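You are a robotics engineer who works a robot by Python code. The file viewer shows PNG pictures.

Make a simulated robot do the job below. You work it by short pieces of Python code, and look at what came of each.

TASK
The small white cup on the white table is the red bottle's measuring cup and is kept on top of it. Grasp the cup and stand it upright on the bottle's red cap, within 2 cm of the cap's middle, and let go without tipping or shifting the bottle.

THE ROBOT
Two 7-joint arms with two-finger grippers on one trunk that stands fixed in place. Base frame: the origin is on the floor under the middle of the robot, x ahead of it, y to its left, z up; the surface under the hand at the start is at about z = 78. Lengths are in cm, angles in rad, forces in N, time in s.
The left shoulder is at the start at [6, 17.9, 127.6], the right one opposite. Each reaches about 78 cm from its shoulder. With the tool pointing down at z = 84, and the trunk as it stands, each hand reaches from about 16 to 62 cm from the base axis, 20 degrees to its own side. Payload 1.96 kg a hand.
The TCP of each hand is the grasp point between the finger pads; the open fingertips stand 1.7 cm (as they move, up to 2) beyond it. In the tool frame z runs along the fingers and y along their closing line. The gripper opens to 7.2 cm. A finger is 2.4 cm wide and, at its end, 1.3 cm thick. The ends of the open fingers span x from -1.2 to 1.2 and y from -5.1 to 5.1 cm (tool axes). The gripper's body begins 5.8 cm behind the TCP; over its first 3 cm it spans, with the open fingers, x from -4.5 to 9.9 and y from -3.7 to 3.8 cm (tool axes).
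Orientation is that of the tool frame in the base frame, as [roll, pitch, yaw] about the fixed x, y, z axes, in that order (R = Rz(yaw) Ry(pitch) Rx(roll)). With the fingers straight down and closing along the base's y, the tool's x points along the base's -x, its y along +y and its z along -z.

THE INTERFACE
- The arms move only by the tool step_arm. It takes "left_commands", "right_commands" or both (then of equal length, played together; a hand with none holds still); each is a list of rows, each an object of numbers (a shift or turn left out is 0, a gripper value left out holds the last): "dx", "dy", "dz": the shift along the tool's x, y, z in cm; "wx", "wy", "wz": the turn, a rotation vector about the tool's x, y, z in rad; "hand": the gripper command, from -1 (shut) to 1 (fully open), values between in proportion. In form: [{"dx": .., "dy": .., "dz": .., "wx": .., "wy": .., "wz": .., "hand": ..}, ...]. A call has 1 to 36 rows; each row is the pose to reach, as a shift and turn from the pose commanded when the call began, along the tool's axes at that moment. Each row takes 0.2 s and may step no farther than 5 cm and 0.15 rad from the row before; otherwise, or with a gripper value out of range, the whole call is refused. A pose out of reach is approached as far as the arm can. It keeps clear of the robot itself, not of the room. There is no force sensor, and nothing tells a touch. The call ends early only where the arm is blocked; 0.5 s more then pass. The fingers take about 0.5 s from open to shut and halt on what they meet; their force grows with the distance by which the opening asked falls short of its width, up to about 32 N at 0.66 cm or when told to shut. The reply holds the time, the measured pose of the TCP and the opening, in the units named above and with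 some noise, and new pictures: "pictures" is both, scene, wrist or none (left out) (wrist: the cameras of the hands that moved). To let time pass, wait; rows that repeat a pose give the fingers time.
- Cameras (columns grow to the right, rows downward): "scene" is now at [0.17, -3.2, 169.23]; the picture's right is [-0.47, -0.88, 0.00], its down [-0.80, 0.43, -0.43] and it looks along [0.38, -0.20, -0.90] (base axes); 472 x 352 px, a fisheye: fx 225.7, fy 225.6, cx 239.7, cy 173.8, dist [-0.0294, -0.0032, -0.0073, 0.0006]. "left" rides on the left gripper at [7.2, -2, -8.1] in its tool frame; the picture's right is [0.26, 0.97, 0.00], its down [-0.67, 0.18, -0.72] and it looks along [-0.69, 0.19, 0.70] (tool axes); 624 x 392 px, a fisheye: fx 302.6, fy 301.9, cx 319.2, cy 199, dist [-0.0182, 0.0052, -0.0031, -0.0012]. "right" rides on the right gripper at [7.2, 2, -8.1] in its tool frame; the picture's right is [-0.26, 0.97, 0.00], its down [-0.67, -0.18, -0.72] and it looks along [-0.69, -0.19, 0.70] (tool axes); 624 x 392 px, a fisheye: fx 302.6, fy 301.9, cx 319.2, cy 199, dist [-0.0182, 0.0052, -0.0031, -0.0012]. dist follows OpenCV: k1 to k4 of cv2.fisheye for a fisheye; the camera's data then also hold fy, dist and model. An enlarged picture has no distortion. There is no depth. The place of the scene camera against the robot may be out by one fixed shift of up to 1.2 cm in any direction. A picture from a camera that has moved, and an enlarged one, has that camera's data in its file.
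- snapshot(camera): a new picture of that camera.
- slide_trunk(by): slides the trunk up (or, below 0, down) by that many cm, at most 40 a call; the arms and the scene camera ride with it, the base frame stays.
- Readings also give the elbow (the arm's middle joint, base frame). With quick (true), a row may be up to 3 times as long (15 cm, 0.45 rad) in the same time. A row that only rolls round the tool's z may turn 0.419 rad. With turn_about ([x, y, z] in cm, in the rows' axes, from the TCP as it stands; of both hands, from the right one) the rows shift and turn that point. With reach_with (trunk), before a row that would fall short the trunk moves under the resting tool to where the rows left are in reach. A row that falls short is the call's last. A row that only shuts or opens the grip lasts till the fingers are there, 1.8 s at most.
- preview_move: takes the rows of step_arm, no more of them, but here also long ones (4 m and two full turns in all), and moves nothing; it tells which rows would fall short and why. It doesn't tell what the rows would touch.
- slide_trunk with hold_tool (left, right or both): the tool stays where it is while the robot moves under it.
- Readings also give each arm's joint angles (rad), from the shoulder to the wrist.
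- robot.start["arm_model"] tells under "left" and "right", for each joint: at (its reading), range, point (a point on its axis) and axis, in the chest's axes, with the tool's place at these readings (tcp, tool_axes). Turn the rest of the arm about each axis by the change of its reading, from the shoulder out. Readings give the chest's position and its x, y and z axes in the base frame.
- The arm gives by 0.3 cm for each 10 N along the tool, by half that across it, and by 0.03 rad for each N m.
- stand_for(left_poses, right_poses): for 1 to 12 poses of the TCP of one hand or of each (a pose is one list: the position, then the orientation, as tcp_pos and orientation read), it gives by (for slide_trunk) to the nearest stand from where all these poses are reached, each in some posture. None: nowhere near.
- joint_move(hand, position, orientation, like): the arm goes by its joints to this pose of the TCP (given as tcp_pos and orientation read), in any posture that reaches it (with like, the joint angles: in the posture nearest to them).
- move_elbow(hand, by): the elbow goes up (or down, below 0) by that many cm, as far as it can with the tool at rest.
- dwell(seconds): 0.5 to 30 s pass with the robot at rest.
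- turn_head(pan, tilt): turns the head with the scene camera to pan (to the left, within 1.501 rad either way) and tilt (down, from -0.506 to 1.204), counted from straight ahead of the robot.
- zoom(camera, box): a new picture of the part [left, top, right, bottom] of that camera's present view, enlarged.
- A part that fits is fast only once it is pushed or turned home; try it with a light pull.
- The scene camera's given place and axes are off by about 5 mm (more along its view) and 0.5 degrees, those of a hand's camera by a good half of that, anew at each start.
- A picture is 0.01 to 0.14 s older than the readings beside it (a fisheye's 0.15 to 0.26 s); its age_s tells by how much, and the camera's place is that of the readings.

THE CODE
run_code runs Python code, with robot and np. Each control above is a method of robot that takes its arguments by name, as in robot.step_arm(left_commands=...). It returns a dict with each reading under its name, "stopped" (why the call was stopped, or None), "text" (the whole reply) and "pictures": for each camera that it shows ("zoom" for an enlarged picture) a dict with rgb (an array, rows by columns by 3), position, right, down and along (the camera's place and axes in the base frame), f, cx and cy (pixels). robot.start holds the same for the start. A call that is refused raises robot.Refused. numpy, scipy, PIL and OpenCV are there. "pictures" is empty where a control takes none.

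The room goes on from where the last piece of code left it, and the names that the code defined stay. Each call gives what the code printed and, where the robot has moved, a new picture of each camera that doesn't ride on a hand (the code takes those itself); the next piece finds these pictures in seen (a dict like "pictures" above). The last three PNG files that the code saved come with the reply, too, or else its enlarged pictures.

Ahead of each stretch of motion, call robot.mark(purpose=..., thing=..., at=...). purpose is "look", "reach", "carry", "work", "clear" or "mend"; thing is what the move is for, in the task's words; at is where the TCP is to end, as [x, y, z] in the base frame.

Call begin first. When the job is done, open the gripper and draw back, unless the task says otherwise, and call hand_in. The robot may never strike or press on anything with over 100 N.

Request:
begin()

```text
The code runs in /workdir/runs/start0.
time: 0.0
left_tcp_pos: [37.94, 13.4, 120.37]
left_orientation: [3.141, -0.001, -3.141]
left_opening: 7.2
left_joint angles: [-0.079, 0.044, 0.061, 2.149, -0.003, 0.949, 0.141]
left_elbow: [10.48, 17.25, 154.6]
right_tcp_pos: [38.66, -11.51, 114.42]
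right_orientation: [3.141, 0.0, -3.14]
right_opening: 7.16
right_joint angles: [-0.253, 0.197, -0.065, 2.175, 0.017, 0.77, 0.176]
right_elbow: [14.82, -15.66, 153.35]
trunk travel left (down, up): [-82.1, 16.9]
chest position: [0.14, 0.05, 127.6]
chest axes: [[1.0, -0.0004, -0.0013], [0.0004, 1.0, 0.0], [0.0013, 0.0, 1.0]]
head pan, tilt: [-0.494, 1.129]
at 0 s; pictures: scene
```

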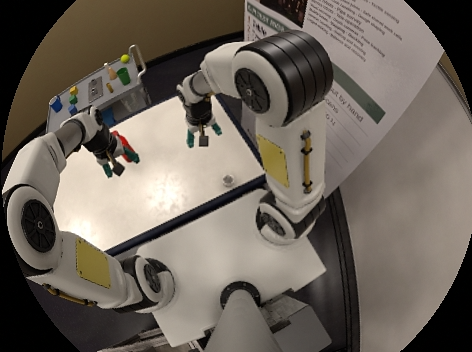

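```python
from PIL import Image
import json
print(robot.start.keys())
for k,v in robot.start.items():
    if k not in('pictures','text'): print(k,v)
def save(p,name,scale=1):
    im=Image.fromarray(p['rgb'])
    if scale!=1: im=im.resize((int(im.width*scale),int(im.height*scale)),Image.LANCZOS)
    im.save(name)
def info(p): print({k:v for k,v in p.items() if k!='rgb'},p['rgb'].shape)
S0=robot.snapshot(camera='scene')['pictures']['scene'];info(S0)
L0=robot.snapshot(camera='left')['pictures']['left'];info(L0)
R0=robot.snapshot(camera='right')['pictures']['right'];info(R0)
save(S0,'s.png',3);save(L0,'l.png',2);save(R0,'r.png',2)
```

```text
dict_keys(['stopped', 'text', 'time', 'left_tcp_pos', 'left_orientation', 'left_opening', 'left_joint angles', 'left_elbow', 'right_tcp_pos', 'right_orientation', 'right_opening', 'right_joint angles', 'right_elbow', 'trunk travel left (down, up)', 'chest position', 'chest axes', 'head pan, tilt', 'pictures', 'arm_model'])
stopped None
time 0.0
left_tcp_pos [37.94, 13.4, 120.37]
left_orientation [3.141, -0.001, -3.141]
left_opening 7.2
left_joint angles [-0.079, 0.044, 0.061, 2.149, -0.003, 0.949, 0.141]
left_elbow [10.48, 17.25, 154.6]
right_tcp_pos [38.66, -11.51, 114.42]
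right_orientation [3.141, 0.0, -3.14]
right_opening 7.16
right_joint angles [-0.253, 0.197, -0.065, 2.175, 0.017, 0.77, 0.176]
right_elbow [14.82, -15.66, 153.35]
trunk travel left (down, up) [-82.1, 16.9]
chest position [0.14, 0.05, 127.6]
chest axes [[1.0, -0.0004, -0.0013], [0.0004, 1.0, 0.0], [0.0013, 0.0, 1.0]]
head pan, tilt [-0.494, 1.129]
arm_model {'left': {'at': [-0.07854, 0.04381, 0.06109, 2.14815, -0.00332, 0.94963, 0.14102], 'range': [[-2.25147, 2.25147], [-0.31416, 2.70526], [-2.56563, 2.56563], [0.03491, 2.56563], [-2.86234, 2.86234], [-2.00713, 0.95993], [-3.00197, 3.00197]], 'point': [[5.85, 17.85, -9.95], [5.84, 17.85, 0.05], [6.18, 17.82, 8.14], [10.4, 17.27, 26.87], [20.46, 15.85, 23.87], [37.62, 13.41, 11.5], [37.63, 13.41, 4.5]], 'axis': [[-0.0013, 0.0, 1.0], [0.0785, 0.9969, 0.0001], [-0.0423, 0.0035, -0.9991], [0.1391, 0.9903, -0.0024], [-0.806, 0.1147, 0.5808], [0.141, 0.99, 0.0003], [-0.0016, -0.0001, 1.0]], 'slides': [False, False, False, False, False, False, False], 'tcp': [37.65, 13.41, -7.3], 'tool_axes': [[-1.0, 0.0004, -0.0016], [0.0004, 1.0, 0.0001], [0.0016, 0.0001, -1.0]]}, 'right': {'at': [-0.25237, 0.19792, -0.0644, 2.17416, 0.01798, 0.76934, 0.17593], 'range': [[-2.25147, 2.25147], [-0.31416, 2.70526], [-2.56563, 2.56563], [0.03491, 2.56563], [-2.86234, 2.86234], [-2.00713, 0.95993], [-3.00197, 3.00197]], 'point': [[5.85, -17.86, -9.95], [5.84, -17.86, 0.05], [7.37, -17.46, 7.99], [14.27, -15.91, 25.85], [23.57, -14.19, 21.07], [38.19, -11.59, 5.81], [38.2, -11.59, -1.19]], 'axis': [[0.0013, 0.0, -1.0], [-0.2498, 0.9683, -0.0003], [0.1891, 0.049, 0.9807], [-0.1881, 0.9821, -0.0129], [0.6864, 0.1221, -0.7169], [-0.1755, 0.9845, -0.0004], [0.0021, 0.0, -1.0]], 'slides': [False, False, False, False, False, False, False], 'tcp': [38.23,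 -11.59, -12.99], 'tool_axes': [[-1.0, -0.0005, -0.0021], [-0.0005, 1.0, 0.0], [0.0021, 0.0, -1.0]]}}
{'position': array([  0.17,  -3.2 , 169.23]), 'right': array([-4.744e-01, -8.803e-01,  7.000e-04]), 'down': array([-0.7965,  0.4289, -0.4263]), 'along': array([ 0.375 , -0.2027, -0.9046]), 'f': 225.7, 'cx': 239.7, 'cy': 173.8, 'fy': 225.6, 'dist': array([-0.0294, -0.0032, -0.0073,  0.0006]), 'model': 'fisheye', 'age_s': 0.223} (352, 472, 3)
{'position': array([ 30.76,  11.32, 128.26]), 'right': array([-2.609e-01,  9.654e-01,  4.000e-04]), 'down': array([0.6753, 0.1822, 0.7146]), 'along': array([ 0.6899,  0.1867, -0.6995]), 'f': 302.6, 'cx': 319.2, 'cy': 199.0, 'fy': 301.9, 'dist': array([-0.0182,  0.0052, -0.0031, -0.0012]), 'model': 'fisheye', 'age_s': 0.163} (392, 624, 3)
{'position': array([ 31.41,  -9.66, 122.47]), 'right': array([2.623e-01, 9.650e-01, 1.000e-04]), 'down': array([ 0.6749, -0.1835,  0.7147]), 'along': array([ 0.6897, -0.1873, -0.6994]), 'f': 302.6, 'cx': 319.2, 'cy': 199.0, 'fy': 301.9, 'dist': array([-0.0182,  0.0052, -0.0031, -0.0012]), 'model': 'fisheye', 'age_s': 0.175} (392, 624, 3)
at 0 s; pictures: s.png, l.png, r.png
```

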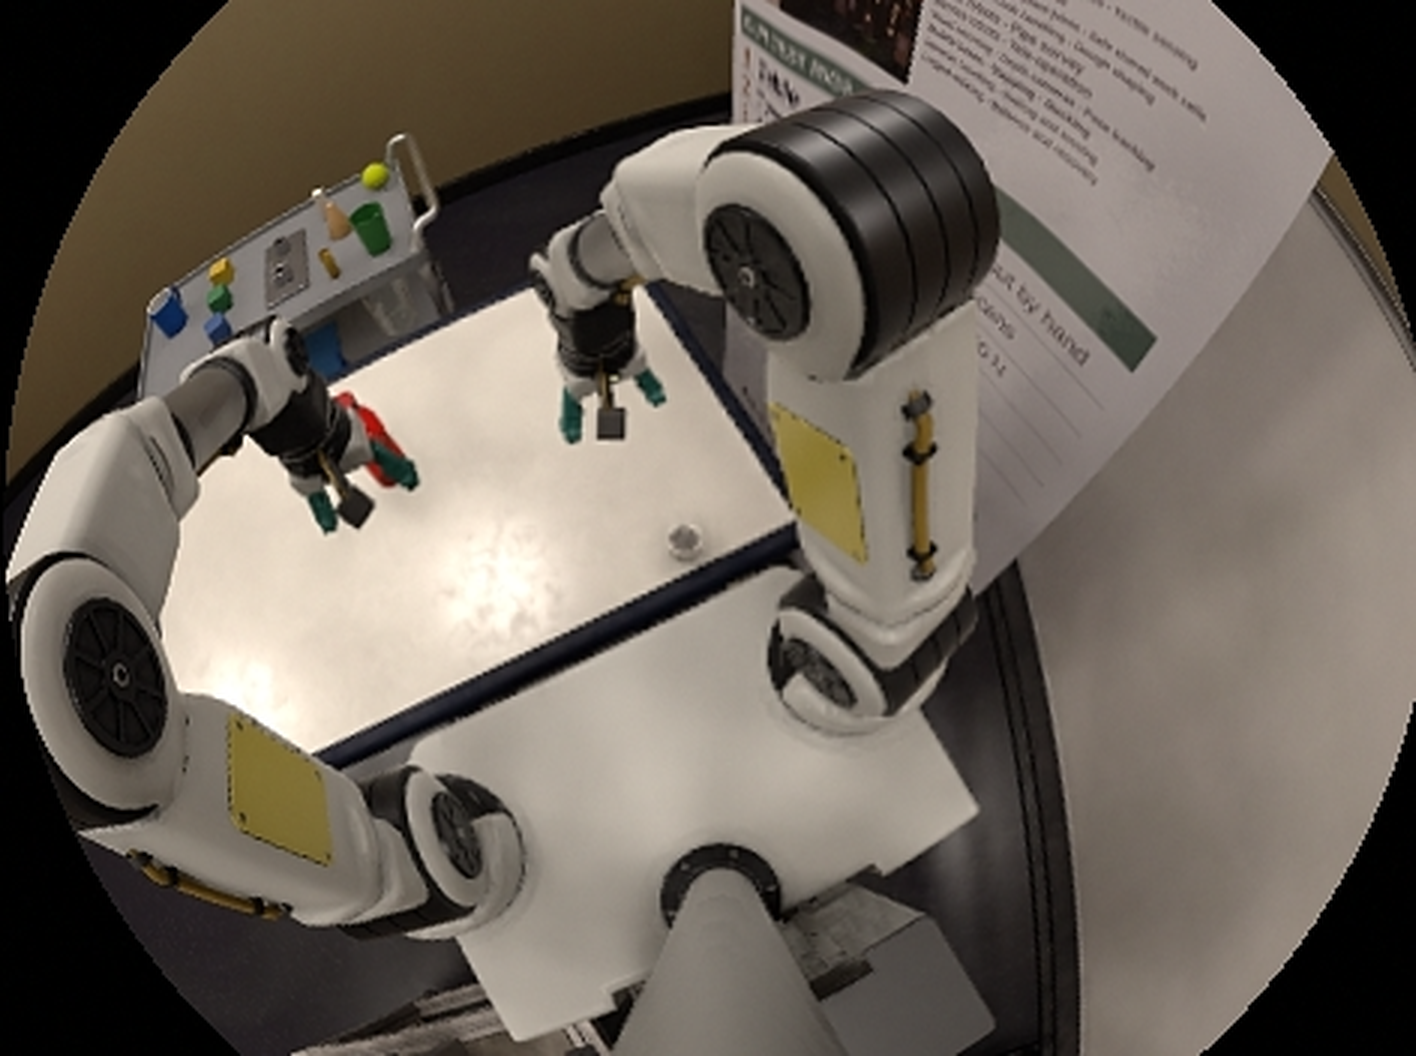

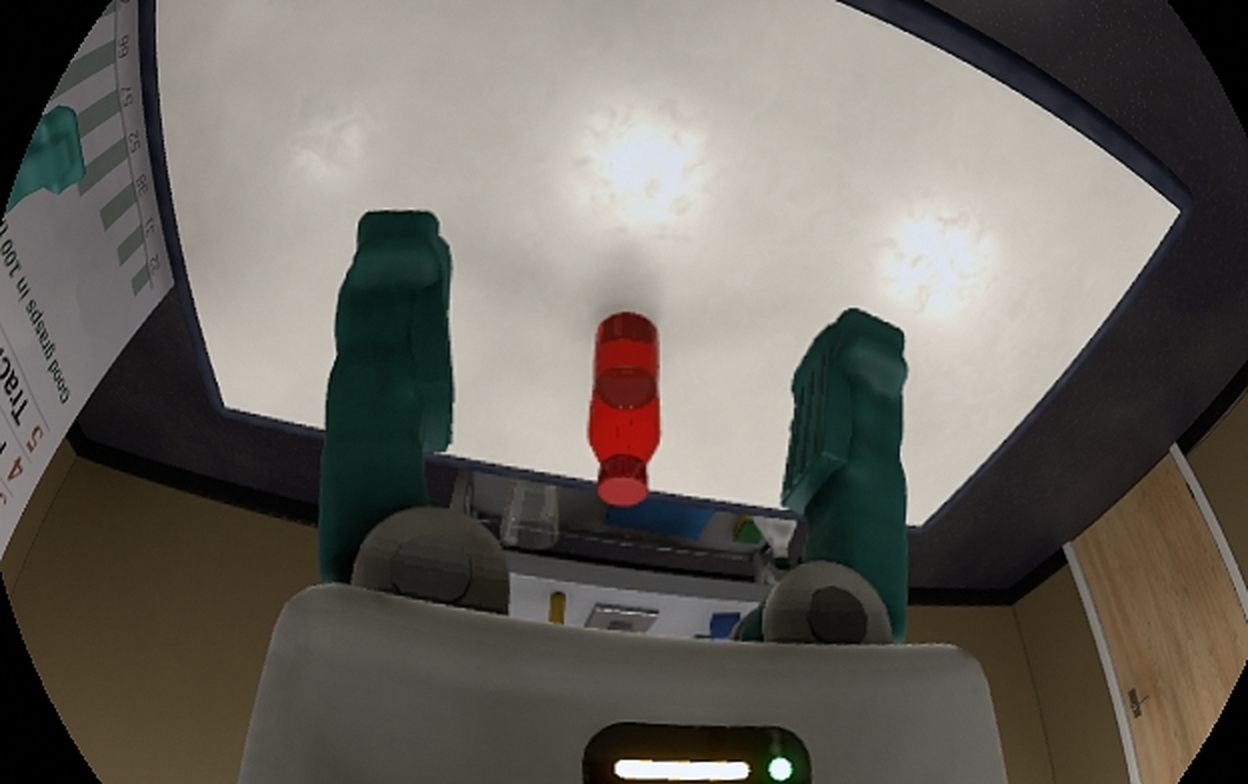

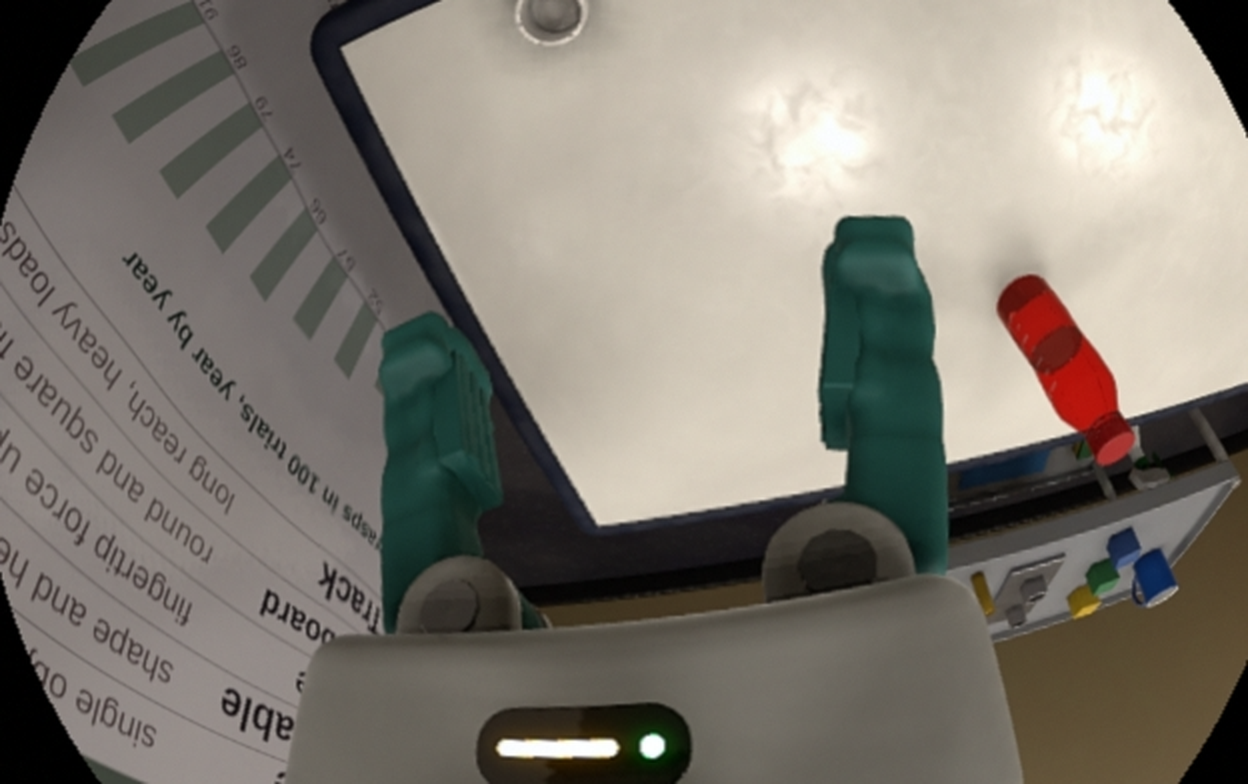

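```python
Zs=robot.zoom(camera='scene',box=[208,160,248,200])['pictures']['zoom'];info(Zs)
Zr=robot.zoom(camera='right',box=[245,0,305,45])['pictures']['zoom'];info(Zr)
Zl=robot.zoom(camera='left',box=[255,145,370,265])['pictures']['zoom'];info(Zl)
save(Zs,'a.png',2);save(Zr,'b.png',2);save(Zl,'c.png',2)
```

```text
{'position': array([  0.17,  -3.2 , 169.23]), 'right': array([-4.744e-01, -8.803e-01,  7.000e-04]), 'down': array([-0.7965,  0.4289, -0.4263]), 'along': array([ 0.375 , -0.2027, -0.9046]), 'f': 1760.7, 'cx': 328.1, 'cy': 186.5, 'age_s': 0.223} (472, 472, 3)
{'position': array([ 31.41,  -9.66, 122.47]), 'right': array([2.623e-01, 9.650e-01, 1.000e-04]), 'down': array([ 0.6749, -0.1835,  0.7147]), 'along': array([ 0.6897, -0.1873, -0.6994]), 'f': 2327.8, 'cx': 720.5, 'cy': 1903.0, 'age_s': 0.175} (624, 624, 3)
{'position': array([ 30.76,  11.32, 128.26]), 'right': array([-2.609e-01,  9.654e-01,  4.000e-04]), 'down': array([0.6753, 0.1822, 0.7146]), 'along': array([ 0.6899,  0.1867, -0.6995]), 'f': 1521.5, 'cx': 347.5, 'cy': 279.8, 'age_s': 0.163} (624, 624, 3)
at 0 s; pictures: a.png, b.png, c.png
```

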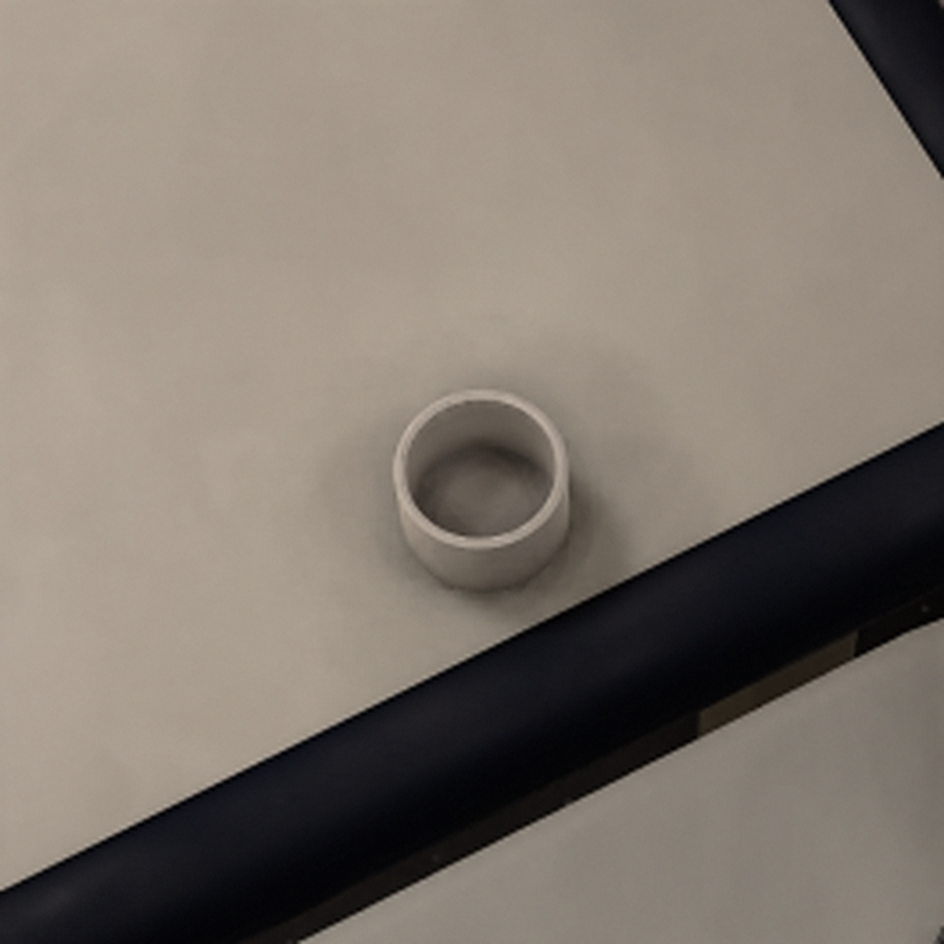

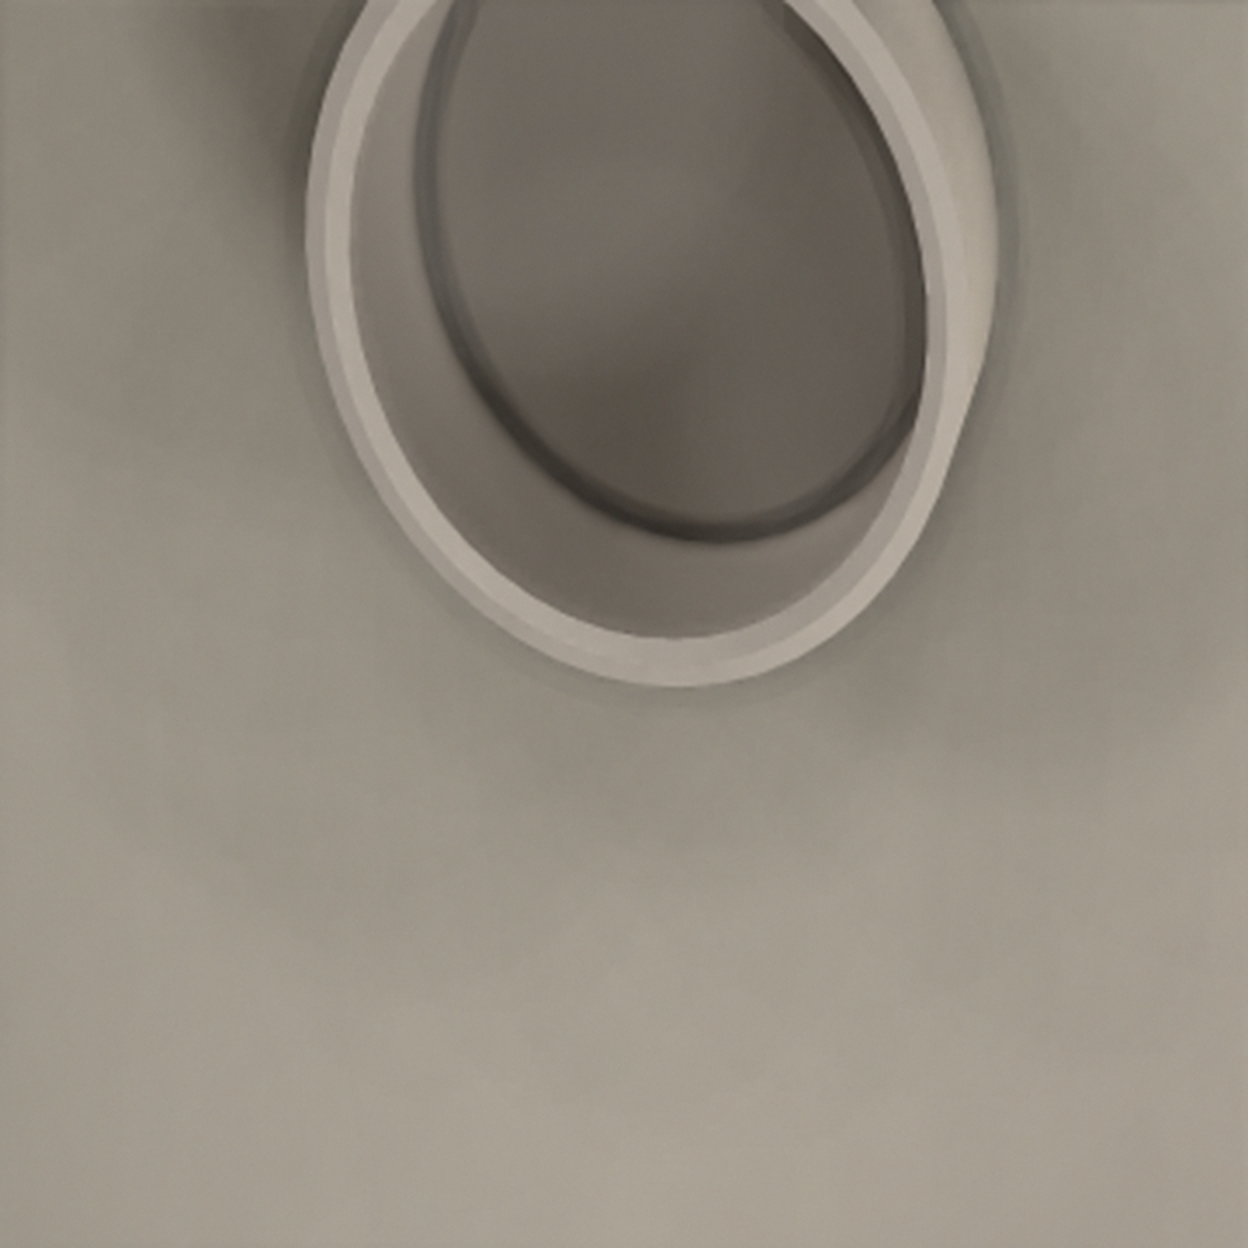

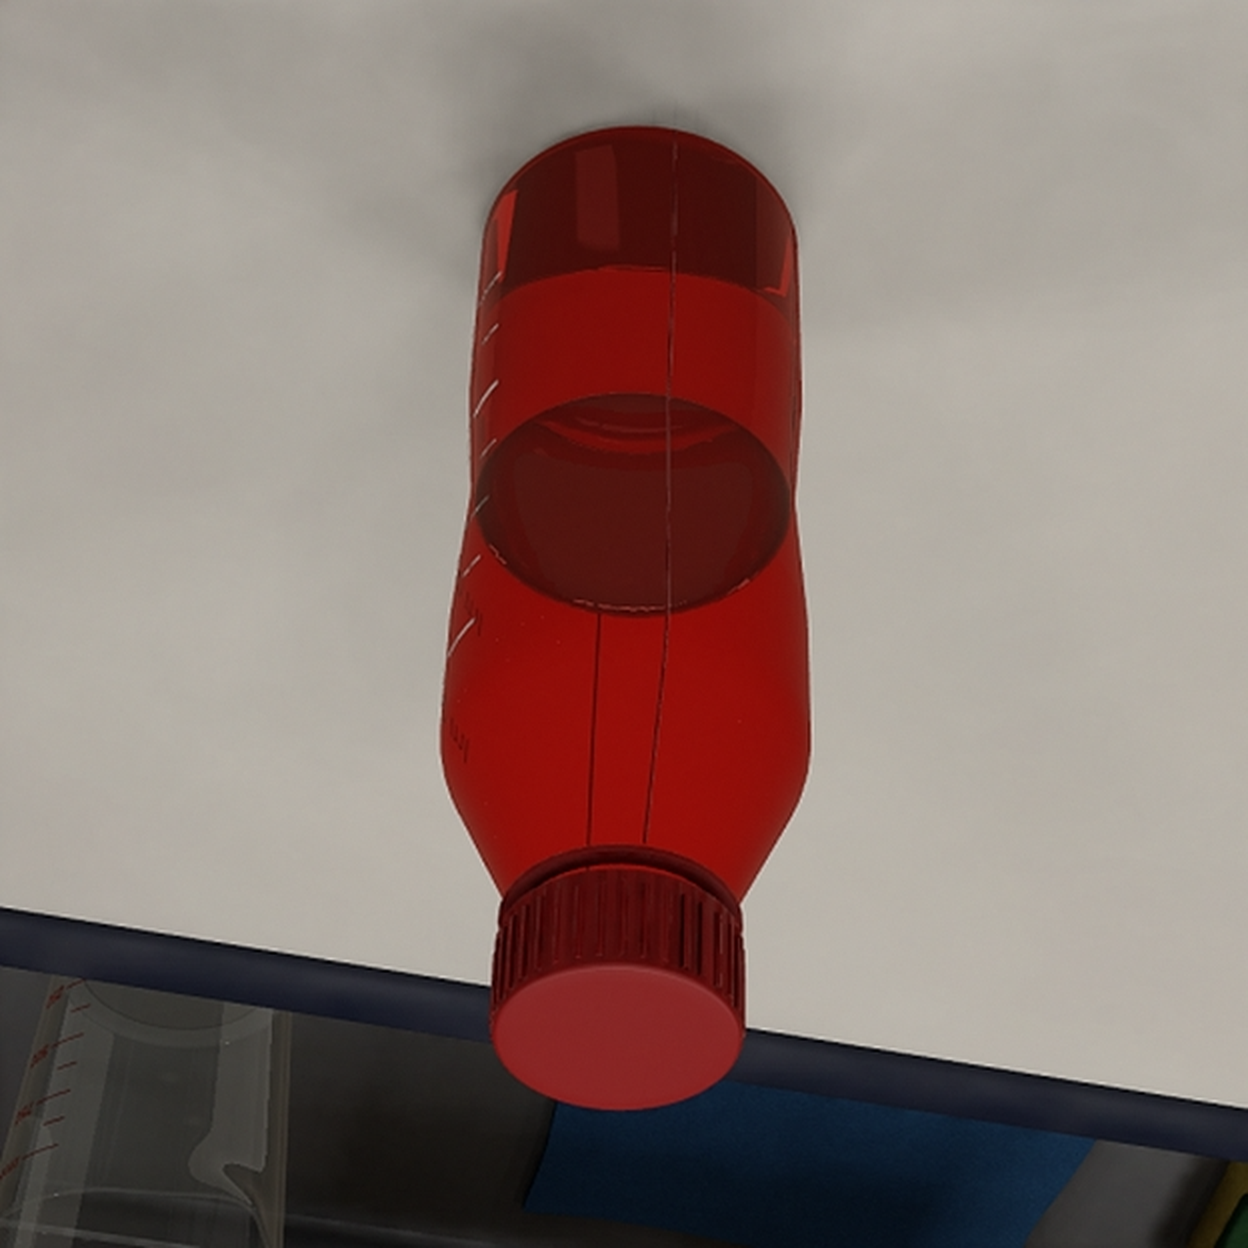

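```python
Zr2=robot.zoom(camera='right',box=[480,125,590,240])['pictures']['zoom'];info(Zr2)
Zs2=robot.zoom(camera='scene',box=[100,120,150,170])['pictures']['zoom'];info(Zs2)
save(Zr2,'a.png',2);save(Zs2,'b.png',2)
```

```text
{'position': array([ 31.41,  -9.66, 122.47]), 'right': array([2.623e-01, 9.650e-01, 1.000e-04]), 'down': array([ 0.6749, -0.1835,  0.7147]), 'along': array([ 0.6897, -0.1873, -0.6994]), 'f': 850.1, 'cx': -503.4, 'cy': 382.9, 'age_s': 0.175} (624, 624, 3)
{'position': array([  0.17,  -3.2 , 169.23]), 'right': array([-4.744e-01, -8.803e-01,  7.000e-04]), 'down': array([-0.7965,  0.4289, -0.4263]), 'along': array([ 0.375 , -0.2027, -0.9046]), 'f': 1467.3, 'cx': 1091.3, 'cy': 458.9, 'age_s': 0.223} (472, 472, 3)
at 0 s; pictures: a.png, b.png
```

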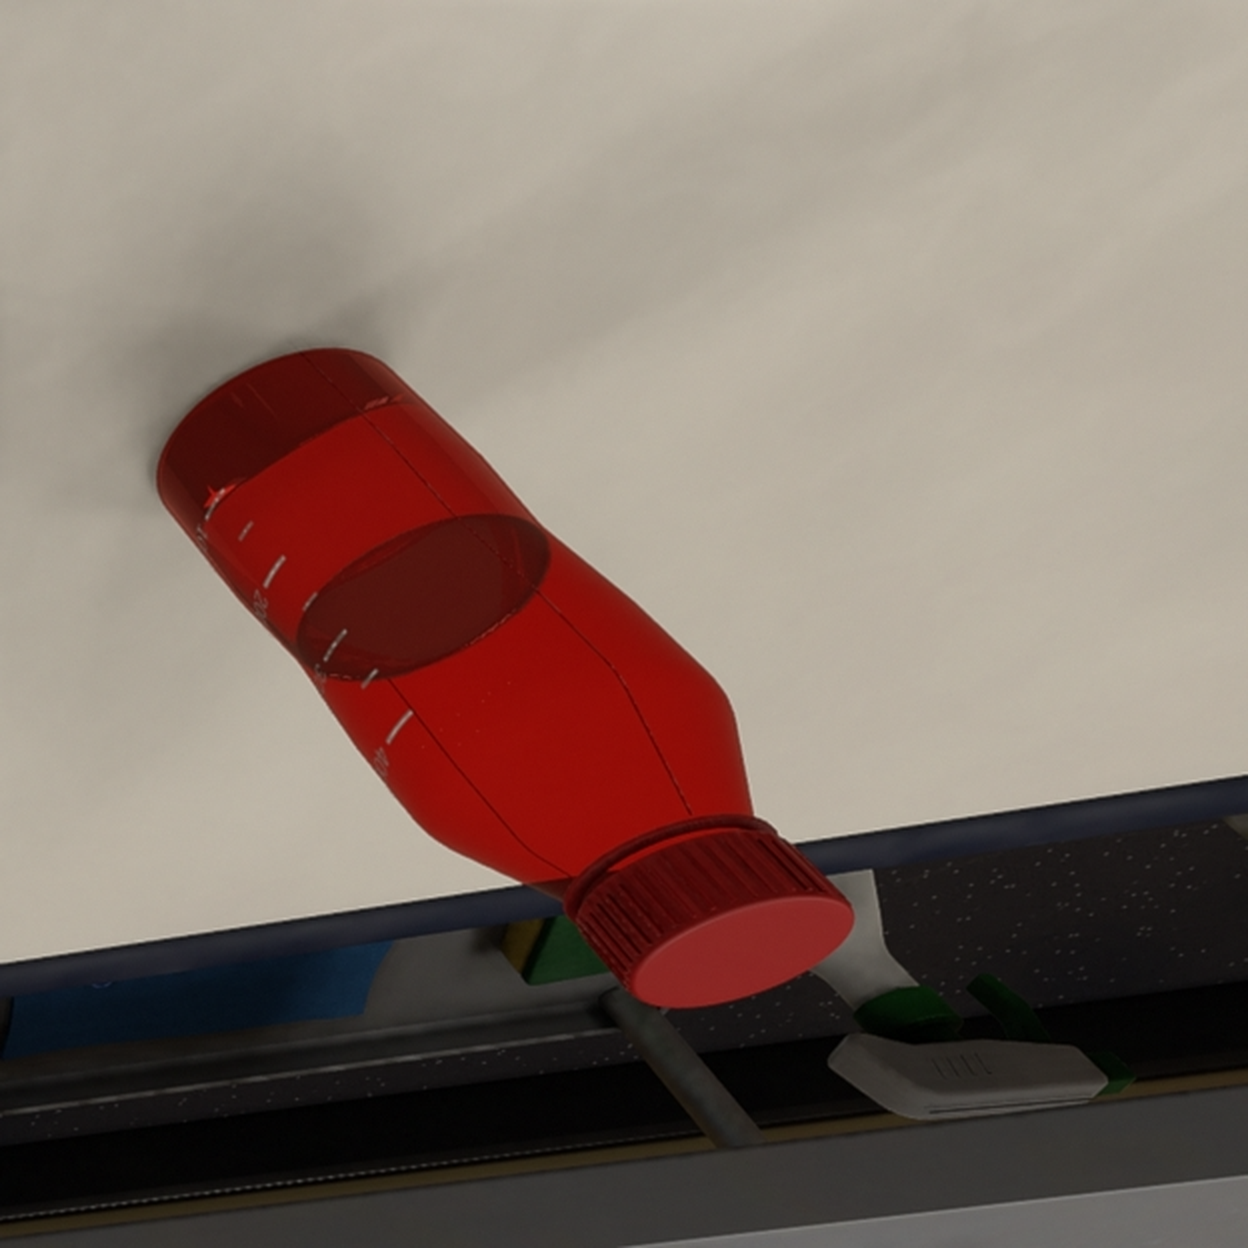

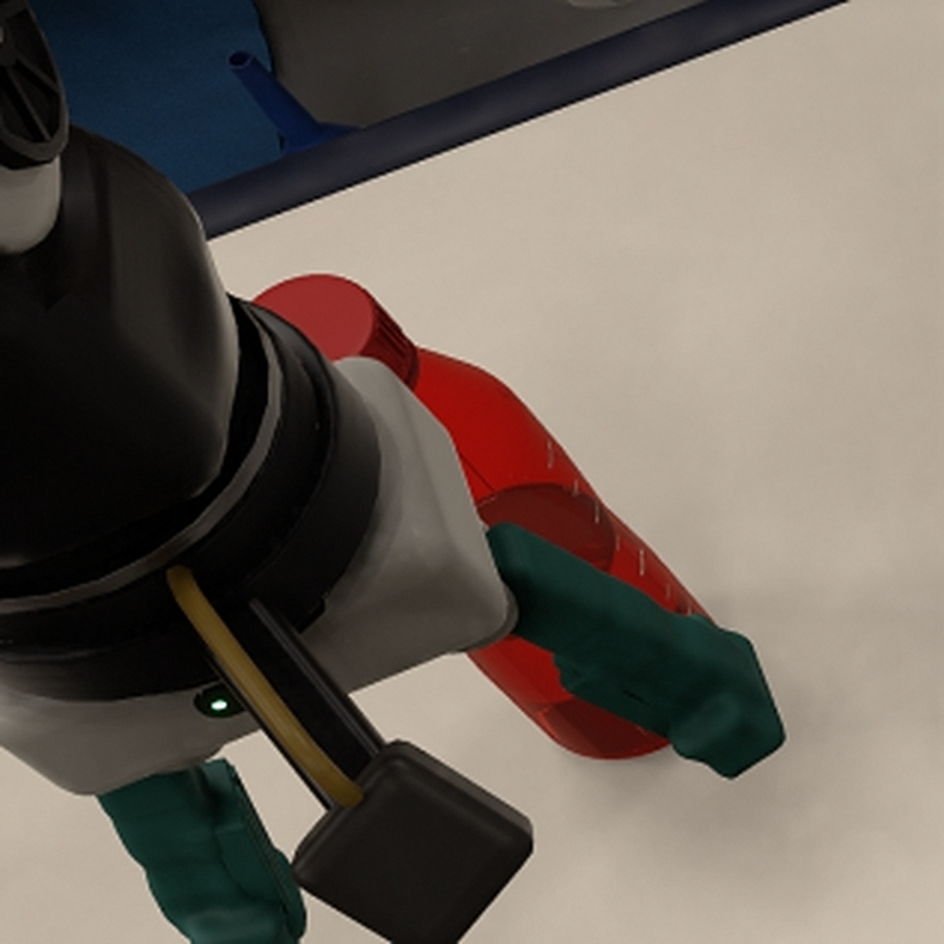

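```python
import cv2
from scipy.optimize import least_squares
from scipy.spatial.transform import Rotation as Rot
def ray(p,u,v):
    if p.get('model')=='fisheye':
        K=np.array([[p['f'],0,p['cx']],[0,p['fy'],p['cy']],[0,0,1.]])
        xd=(u-p['cx'])/p['f'];yd=(v-p['cy'])/p['fy'];td=np.hypot(xd,yd);t=td
        k=p['dist']
        for _ in range(20): t=td/(1+k[0]*t**2+k[1]*t**4+k[2]*t**6+k[3]*t**8)
        d=np.array([np.sin(t)*xd/td,np.sin(t)*yd/td,np.cos(t)])
    else:
        d=np.array([(u-p['cx'])/p['f'],(v-p['cy'])/p['f'],1.])
    d=d[0]*p['right']+d[1]*p['down']+d[2]*p['along']
    return np.array(p['position']),d/np.linalg.norm(d)
def proj(p,X):
    X=np.atleast_2d(X)-p['position']
    x,y,z=X@p['right'],X@p['down'],X@p['along']
    if p.get('model')=='fisheye':
        r=np.hypot(x,y);t=np.arctan2(r,z);k=p['dist']
        td=t*(1+k[0]*t**2+k[1]*t**4+k[2]*t**6+k[3]*t**8)
        return np.c_[p['cx']+p['f']*td*x/r,p['cy']+p['fy']*td*y/r]
    return np.c_[p['cx']+p['f']*x/z,p['cy']+p['f']*y/z]
def atz(p,u,v,z):
    o,d=ray(p,u,v);return o+d*(z-o[2])/d[2]
def tri(rs):
    A=np.zeros((3,3));b=np.zeros(3)
    for o,d in rs:
        M=np.eye(3)-np.outer(d,d);A+=M;b+=M@o
    X=np.linalg.solve(A,b)
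    return X,[round(float(np.linalg.norm(np.cross(X-o,d))),2) for o,d in rs]
np.set_printoptions(precision=2,suppress=True)
rl=ray(Zl,617/2,1036/2);rr=ray(Zr2,744/2,952/2);rs=ray(Zs2,313/2,320/2)
print('cap',tri([rl,rr]),tri([rl,rr,rs]),tri([rl,rs]),tri([rr,rs]))
# table corners
print('corner far right',tri([ray(L0,224/2,407/2),ray(R0,597/2,527/2)]))
print('corner near right',atz(R0,341/2,46/2,78), 'far right',atz(R0,597/2,527/2,78),atz(L0,224/2,407/2,78))
print('cup rim',tri([ray(Zs,481/2,470/2),ray(R0,551/2,14/2)]))
for z in (78,80,81,82,83):
    print(z,atz(Zs,481/2,470/2,z),atz(R0,551/2,14/2,z),np.linalg.norm(atz(Zs,393/2,470/2,z)-atz(Zs,569/2,470/2,z)))
print('bottle base front',atz(Zl,640/2,126/2,78))
```

```text
cap (array([71.8 , 21.06, 98.21]), [0.0, 0.0]) (array([72.04, 20.75, 98.37]), [0.43, 0.43, 0.85]) (array([77.81, 22.17, 93.68]), [0.35, 0.35]) (array([71.49, 20.22, 98.98]), [0.61, 0.61])
corner far right (array([ 99.47, -34.14,  77.02]), [0.17, 0.17])
corner near right [ 32.33 -33.33  78.  ] far right [ 98.3  -33.73  78.  ] [ 97.88 -33.1   78.  ]
cup rim (array([ 35.9 , -16.89,  82.24]), [0.27, 0.27])
78 [ 37.67 -17.84  78.  ] [ 36.35 -17.36  78.  ] 4.975544405161697
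80 [ 36.85 -17.52  80.  ] [ 36.13 -17.01  80.  ] 4.866467469829865
81 [ 36.44 -17.36  81.  ] [ 36.02 -16.84  81.  ] 4.811929002163944
82 [ 36.02 -17.2   82.  ] [ 35.91 -16.67  82.  ] 4.757390534498026
83 [ 35.61 -17.04  83.  ] [ 35.79 -16.49  83.  ] 4.702852066832115
bottle base front [68.29 20.31 78.  ]
at 0 s; pictures: none, as the robot has not moved
```

```python
def Rt(az,t):
    az=np.radians(az);t=np.radians(t)
    z=np.array([np.sin(t)*np.cos(az),np.sin(t)*np.sin(az),-np.cos(t)]);y=np.array([-np.sin(az),np.cos(az),0])
    return np.c_[np.cross(y,z),y,z]
def rpy(R): return Rot.from_matrix(R).as_euler('xyz').tolist()
def Rm(o): return Rot.from_euler('xyz',o).as_matrix()
cur={h:(np.array(robot.start[h+'_tcp_pos']),Rm(robot.start[h+'_orientation'])) for h in('left','right')}
def row(h,p,R,hand=None):
    p0,R0_=cur[h]
    d=R0_.T@(np.array(p)-p0);w=Rot.from_matrix(R0_.T@R).as_rotvec()
    r=dict(dx=float(d[0]),dy=float(d[1]),dz=float(d[2]),wx=float(w[0]),wy=float(w[1]),wz=float(w[2]))
    if hand is not None:r['hand']=float(hand)
    return r
for t in (30,35,40):
    print(t,robot.stand_for(left_poses=[[36,-16.8,80.6]+rpy(Rt(-49,t)),[71.8,21,101]+rpy(Rt(3,t)),[71.8,21,106]+rpy(Rt(3,t))])['text'])
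for az in(-35,-50,-70,-90):
    R=Rt(az,35);g=np.array([36,-16.8,80.6])
    rows=[row('left',g-10*R[:,2]+[0,0,3],R),row('left',g,R),row('left',g+[3,3,12],R),row('left',[62,17,106],Rt(0,35)),row('left',[71.8,21,105],Rt(3,35)),row('left',[71.8,21,100.8],Rt(3,35))]
    print(az,robot.preview_move(left_commands=rows)['text'])
```

```text
30 by: None
35 by: -10.0
40 by: -10.0
-35 every row is in reach
-50 every row is in reach
-70 every row is in reach
-90 every row is in reach
at 0 s; pictures: scene
```

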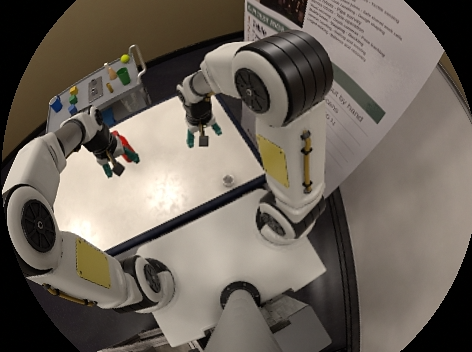

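```python
AM=robot.start['arm_model']
def fk(h,q,chest=np.array([0.14,0.05,127.6])):
    m=AM[h];R=np.eye(3);t=np.zeros(3);pts=[]
    for i in range(7):
        p=np.array(m['point'][i]);a=np.array(m['axis'][i]);a=a/np.linalg.norm(a)
        pts.append(R@p+t)
        Ri=Rot.from_rotvec(a*(q[i]-m['at'][i])).as_matrix()
        t=R@(p-Ri@p)+t;R=R@Ri
    return np.array(pts)+chest,R@np.array(m['tcp'])+t+chest,R@np.array(m['tool_axes']).T
def ik(h,p,R,q0,chest=np.array([0.14,0.05,127.6]),w=0.02):
    rg=np.array(AM[h]['range']);q0=np.clip(q0,rg[:,0]+1e-3,rg[:,1]-1e-3)
    def f(q):
        _,P,Q=fk(h,q,chest)
        return np.r_[P-p,30*Rot.from_matrix(Q.T@R).as_rotvec(),w*(q-q0)]
    s=least_squares(f,q0,bounds=(rg[:,0],rg[:,1]));return s.x,np.linalg.norm(s.fun[:6])
from scipy.spatial.transform import Slerp
def lin(p0,R0_,p1,R1,n):
    sl=Slerp([0,1],Rot.from_matrix([R0_,R1]))
    return [(p0+(p1-p0)*s,sl(s).as_matrix()) for s in np.linspace(0,1,n+1)[1:]]
ptsR,tcpR,_=fk('right',AM['right']['at'])
def segd(a,b,c,d):
    A=a+np.linspace(0,1,30)[:,None]*(b-a);B=c+np.linspace(0,1,30)[:,None]*(d-c)
    return np.linalg.norm(A[:,None]-B[None],axis=2).min()
camR=np.array([31.41,-9.66,122.47])
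for t in (35,40):
  for az in(-35,-50,-70,-90):
    R=Rt(az,t);g=np.array([36,-16.8,80.6]);q=np.array(AM['left']['at']);dm=99
    for p,Q in lin(*cur['left'],g-10*R[:,2],R,12)+lin(g-10*R[:,2],R,g,R,3):
        q,e=ik('left',p,Q,q);pts,_,_=fk('left',q)
        dm=min(dm,segd(pts[3],pts[5],ptsR[5],tcpR),segd(pts[3],pts[5],camR,tcpR+[0,5,0]),segd(pts[5],p,camR,tcpR+[0,5,0]))
    print(t,az,q,round(e,2),'elbow',pts[3],'wrist',pts[5],'mind',round(dm,1))
  for z in (101,105):
    q,e=ik('left',np.array([71.8,21,z]),Rt(3,t),np.array(AM['left']['at']));print('  place',z,q,round(e,2))
for t in (35,40,45):
  for x in (72,73,74,75):
    print(t,x,robot.preview_move(left_commands=[row('left',[x,21,105],Rt(3,t)),row('left',[x,21,100.5],Rt(3,t))])['text'])
```

```text
35 -35 [-1.17  1.52 -0.25  1.49  0.23 -0.39  0.38] 0.0 elbow [ 17.28  -6.77 125.66] wrist [ 27.17 -10.61  96.  ] mind 9.9
35 -50 [-0.82  1.49  0.04  1.51 -0.   -0.47 -0.06] 0.0 elbow [ 24.45  -2.05 126.47] wrist [29.07 -8.54 96.  ] mind 8.8
35 -70 [-0.4   1.56  0.36  1.47 -0.32 -0.31 -0.56] 0.0 elbow [ 30.33   6.12 124.72] wrist [32.31 -6.67 96.  ] mind 10.3
35 -90 [ 0.04  1.86  0.85  1.36 -1.62  0.22 -0.21] 0.0 elbow [ 31.26  16.31 117.7 ] wrist [36.   -6.02 96.  ] mind 10.0
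  place 101 [ 0.06  1.33  0.02  0.82 -0.05  0.38  0.04] 0.0
  place 105 [ 0.06  1.22  0.02  0.89 -0.05  0.42  0.03] 0.0
40 -35 [-1.16  1.54 -0.22  1.51  0.33 -0.52  0.28] 0.0 elbow [ 17.39  -6.67 125.1 ] wrist [26.1  -9.87 95.  ] mind 10.6
40 -50 [-0.76  1.52  0.09  1.53 -0.   -0.59 -0.14] 0.0 elbow [ 25.42  -1.04 125.69] wrist [28.23 -7.54 95.  ] mind 9.4
40 -70 [-0.3   1.62  0.44  1.48 -0.4  -0.38 -0.63] 0.0 elbow [ 31.14   8.54 123.21] wrist [31.87 -5.44 95.  ] mind 11.2
40 -90 [ 0.14  1.96  0.92  1.36 -1.58  0.21 -0.4 ] 0.0 elbow [ 30.31  18.53 115.48] wrist [36.   -4.72 95.  ] mind 11.2
  place 101 [ 0.05  1.29  0.02  0.94 -0.06  0.22  0.05] 0.0
  place 105 [ 0.06  1.18  0.02  1.01 -0.06  0.26  0.05] 0.0
35 72 every row is in reach
35 73 every row is in reach
35 74 every row is in reach
35 75 left hand would fall short: row 2 (row 2: the arm is stretched; short by 2.9 cm and 0.0 rad; the last pose is in reach with the trunk moved by -5.0 cm; with reach_with the robot looks for a place from which the rows are in reach)
40 72 every row is in reach
40 73 every row is in reach
40 74 every row is in reach
40 75 every row is in reach
45 72 every row is in reach
45 73 every row is in reach
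45 74 every row is in reach
45 75 every row is in reach
at 0 s; pictures: scene
```

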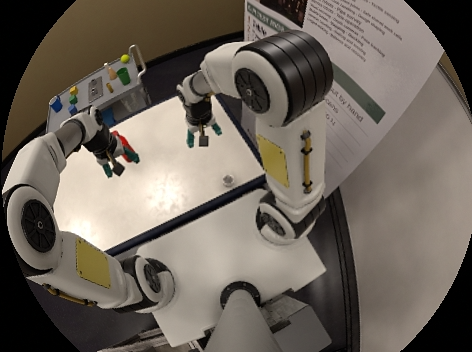

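```python
def ease(n,a=0.3):
    # smooth trapezoid speed profile
    t=(np.arange(n*20)+.5)/(n*20);v=np.minimum(1,np.minimum(t/a,(1-t)/a));v=np.sin(v*np.pi/2)**1.0
    s=np.cumsum(v);s/=s[-1];return s[19::20]
def bez(P,s):
    P=[np.array(p,float) for p in P]
    while len(P)>1:P=[a+(b-a)*s for a,b in zip(P[:-1],P[1:])]
    return P[0]
def curve(P,n,a=0.3):
    u=np.linspace(0,1,400);X=np.array([bez(P,s) for s in u]);L=np.r_[0,np.cumsum(np.linalg.norm(np.diff(X,axis=0),axis=1))]
    S=ease(n,a);return [bez(P,np.interp(s*L[-1],L,u)) for s in S],S
def check(h,poses):
    pp,RR=cur[h];m=0;a=0
    for p,R in poses:
        m=max(m,np.linalg.norm(p-pp));a=max(a,Rot.from_matrix(RR.T@R).magnitude());pp,RR=p,R
    return round(m,2),round(a,3)
def go(h,poses,hands=None,pictures=None):
    rows=[row(h,p,R,None if hands is None else hands[i]) for i,(p,R) in enumerate(poses)]
    kw={h+'_commands':rows}
    if pictures:kw['pictures']=pictures
    r=robot.step_arm(**kw)
    cur[h]=(np.array(poses[-1][0],float),poses[-1][1])
    print(r['text']);return r
AZ,TI=-68,37
Rg=Rt(AZ,TI);g=np.array([36,-16.8,80.6]);pre=g-9*Rg[:,2]
ps,S=curve([cur['left'][0],[37,10,104],pre-8*Rg[:,2],pre],16)
sl=Slerp([0,1],Rot.from_matrix([cur['left'][1],Rg]))
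poses1=[(p,sl(min(1,s)).as_matrix()) for p,s in zip(ps,S)]
print(check('left',poses1))
q=np.array(AM['left']['at'])
for p,Q in poses1+lin(pre,Rg,g,Rg,2):
    q,e=ik('left',p,Q,q);pts,_,_=fk('left',q)
    print(p,pts[3],round(min(segd(pts[3],pts[5],ptsR[5],tcpR),segd(pts[3],pts[5],camR,tcpR+[0,5,0]),segd(pts[5],p,camR,tcpR+[0,5,0])),1))
print(robot.preview_move(left_commands=[row('left',p,R) for p,R in poses1+lin(pre,Rg,g,Rg,3)])['text'])
Zs3=robot.zoom(camera='scene',box=[218,170,240,192])['pictures']['zoom'];save(Zs3,'a.png',2);info(Zs3)
Zr3=robot.zoom(camera='right',box=[240,0,310,30])['pictures']['zoom'];save(Zr3,'b.png',2);info(Zr3)
```

```text
(np.float64(3.37), 0.107)
[ 37.91  13.28 119.84] [ 10.82  17.29 154.42] 20.5
[ 37.8   12.89 118.31] [ 11.23  17.23 154.34] 19.8
[ 37.59  12.12 115.99] [ 12.05  17.12 154.16] 18.7
[ 37.26  10.91 113.21] [ 13.37  16.93 153.82] 17.5
[ 36.84   9.31 110.3 ] [ 15.2   16.76 153.23] 16.4
[ 36.37   7.46 107.53] [ 17.46  16.8  152.3 ] 15.2
[ 35.86   5.41 104.9 ] [ 20.04  16.95 150.93] 14.2
[ 35.36   3.21 102.4 ] [ 22.65  16.71 149.12] 13.5
[ 34.86   0.88 100.01] [ 25.06  15.99 146.96] 13.1
[34.39 -1.53 97.7 ] [ 27.13  14.91 144.51] 13.0
[33.99 -4.01 95.45] [ 28.78  13.63 141.87] 13.2
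[33.69 -6.49 93.23] [ 30.01  12.3  139.11] 13.4
[33.57 -8.73 91.16] [ 30.82  11.16 136.47] 12.9
[ 33.66 -10.45  89.42] [ 31.3   10.41 134.23] 12.5
[ 33.86 -11.46  88.22] [ 31.56  10.1  132.69] 12.2
[ 33.97 -11.78  87.79] [ 31.64  10.04 132.13] 12.2
[ 34.99 -14.29  84.19] [ 31.44   8.31 128.27] 11.2
[ 36.  -16.8  80.6] [ 30.61   6.87 124.2 ] 10.9
every row is in reach
{'position': array([  0.17,  -3.2 , 169.23]), 'right': array([-0.47, -0.88,  0.  ]), 'down': array([-0.8 ,  0.43, -0.43]), 'along': array([ 0.38, -0.2 , -0.9 ]), 'f': 1760.7, 'cx': 320.0, 'cy': 179.5, 'age_s': 0.223} (472, 472, 3)
{'position': array([ 31.41,  -9.66, 122.47]), 'right': array([0.26, 0.96, 0.  ]), 'down': array([ 0.67, -0.18,  0.71]), 'along': array([ 0.69, -0.19, -0.7 ]), 'f': 2182.3, 'cx': 698.9, 'cy': 1881.1, 'age_s': 0.175} (624, 624, 3)
at 0 s; pictures: scene, a.png, b.png
```

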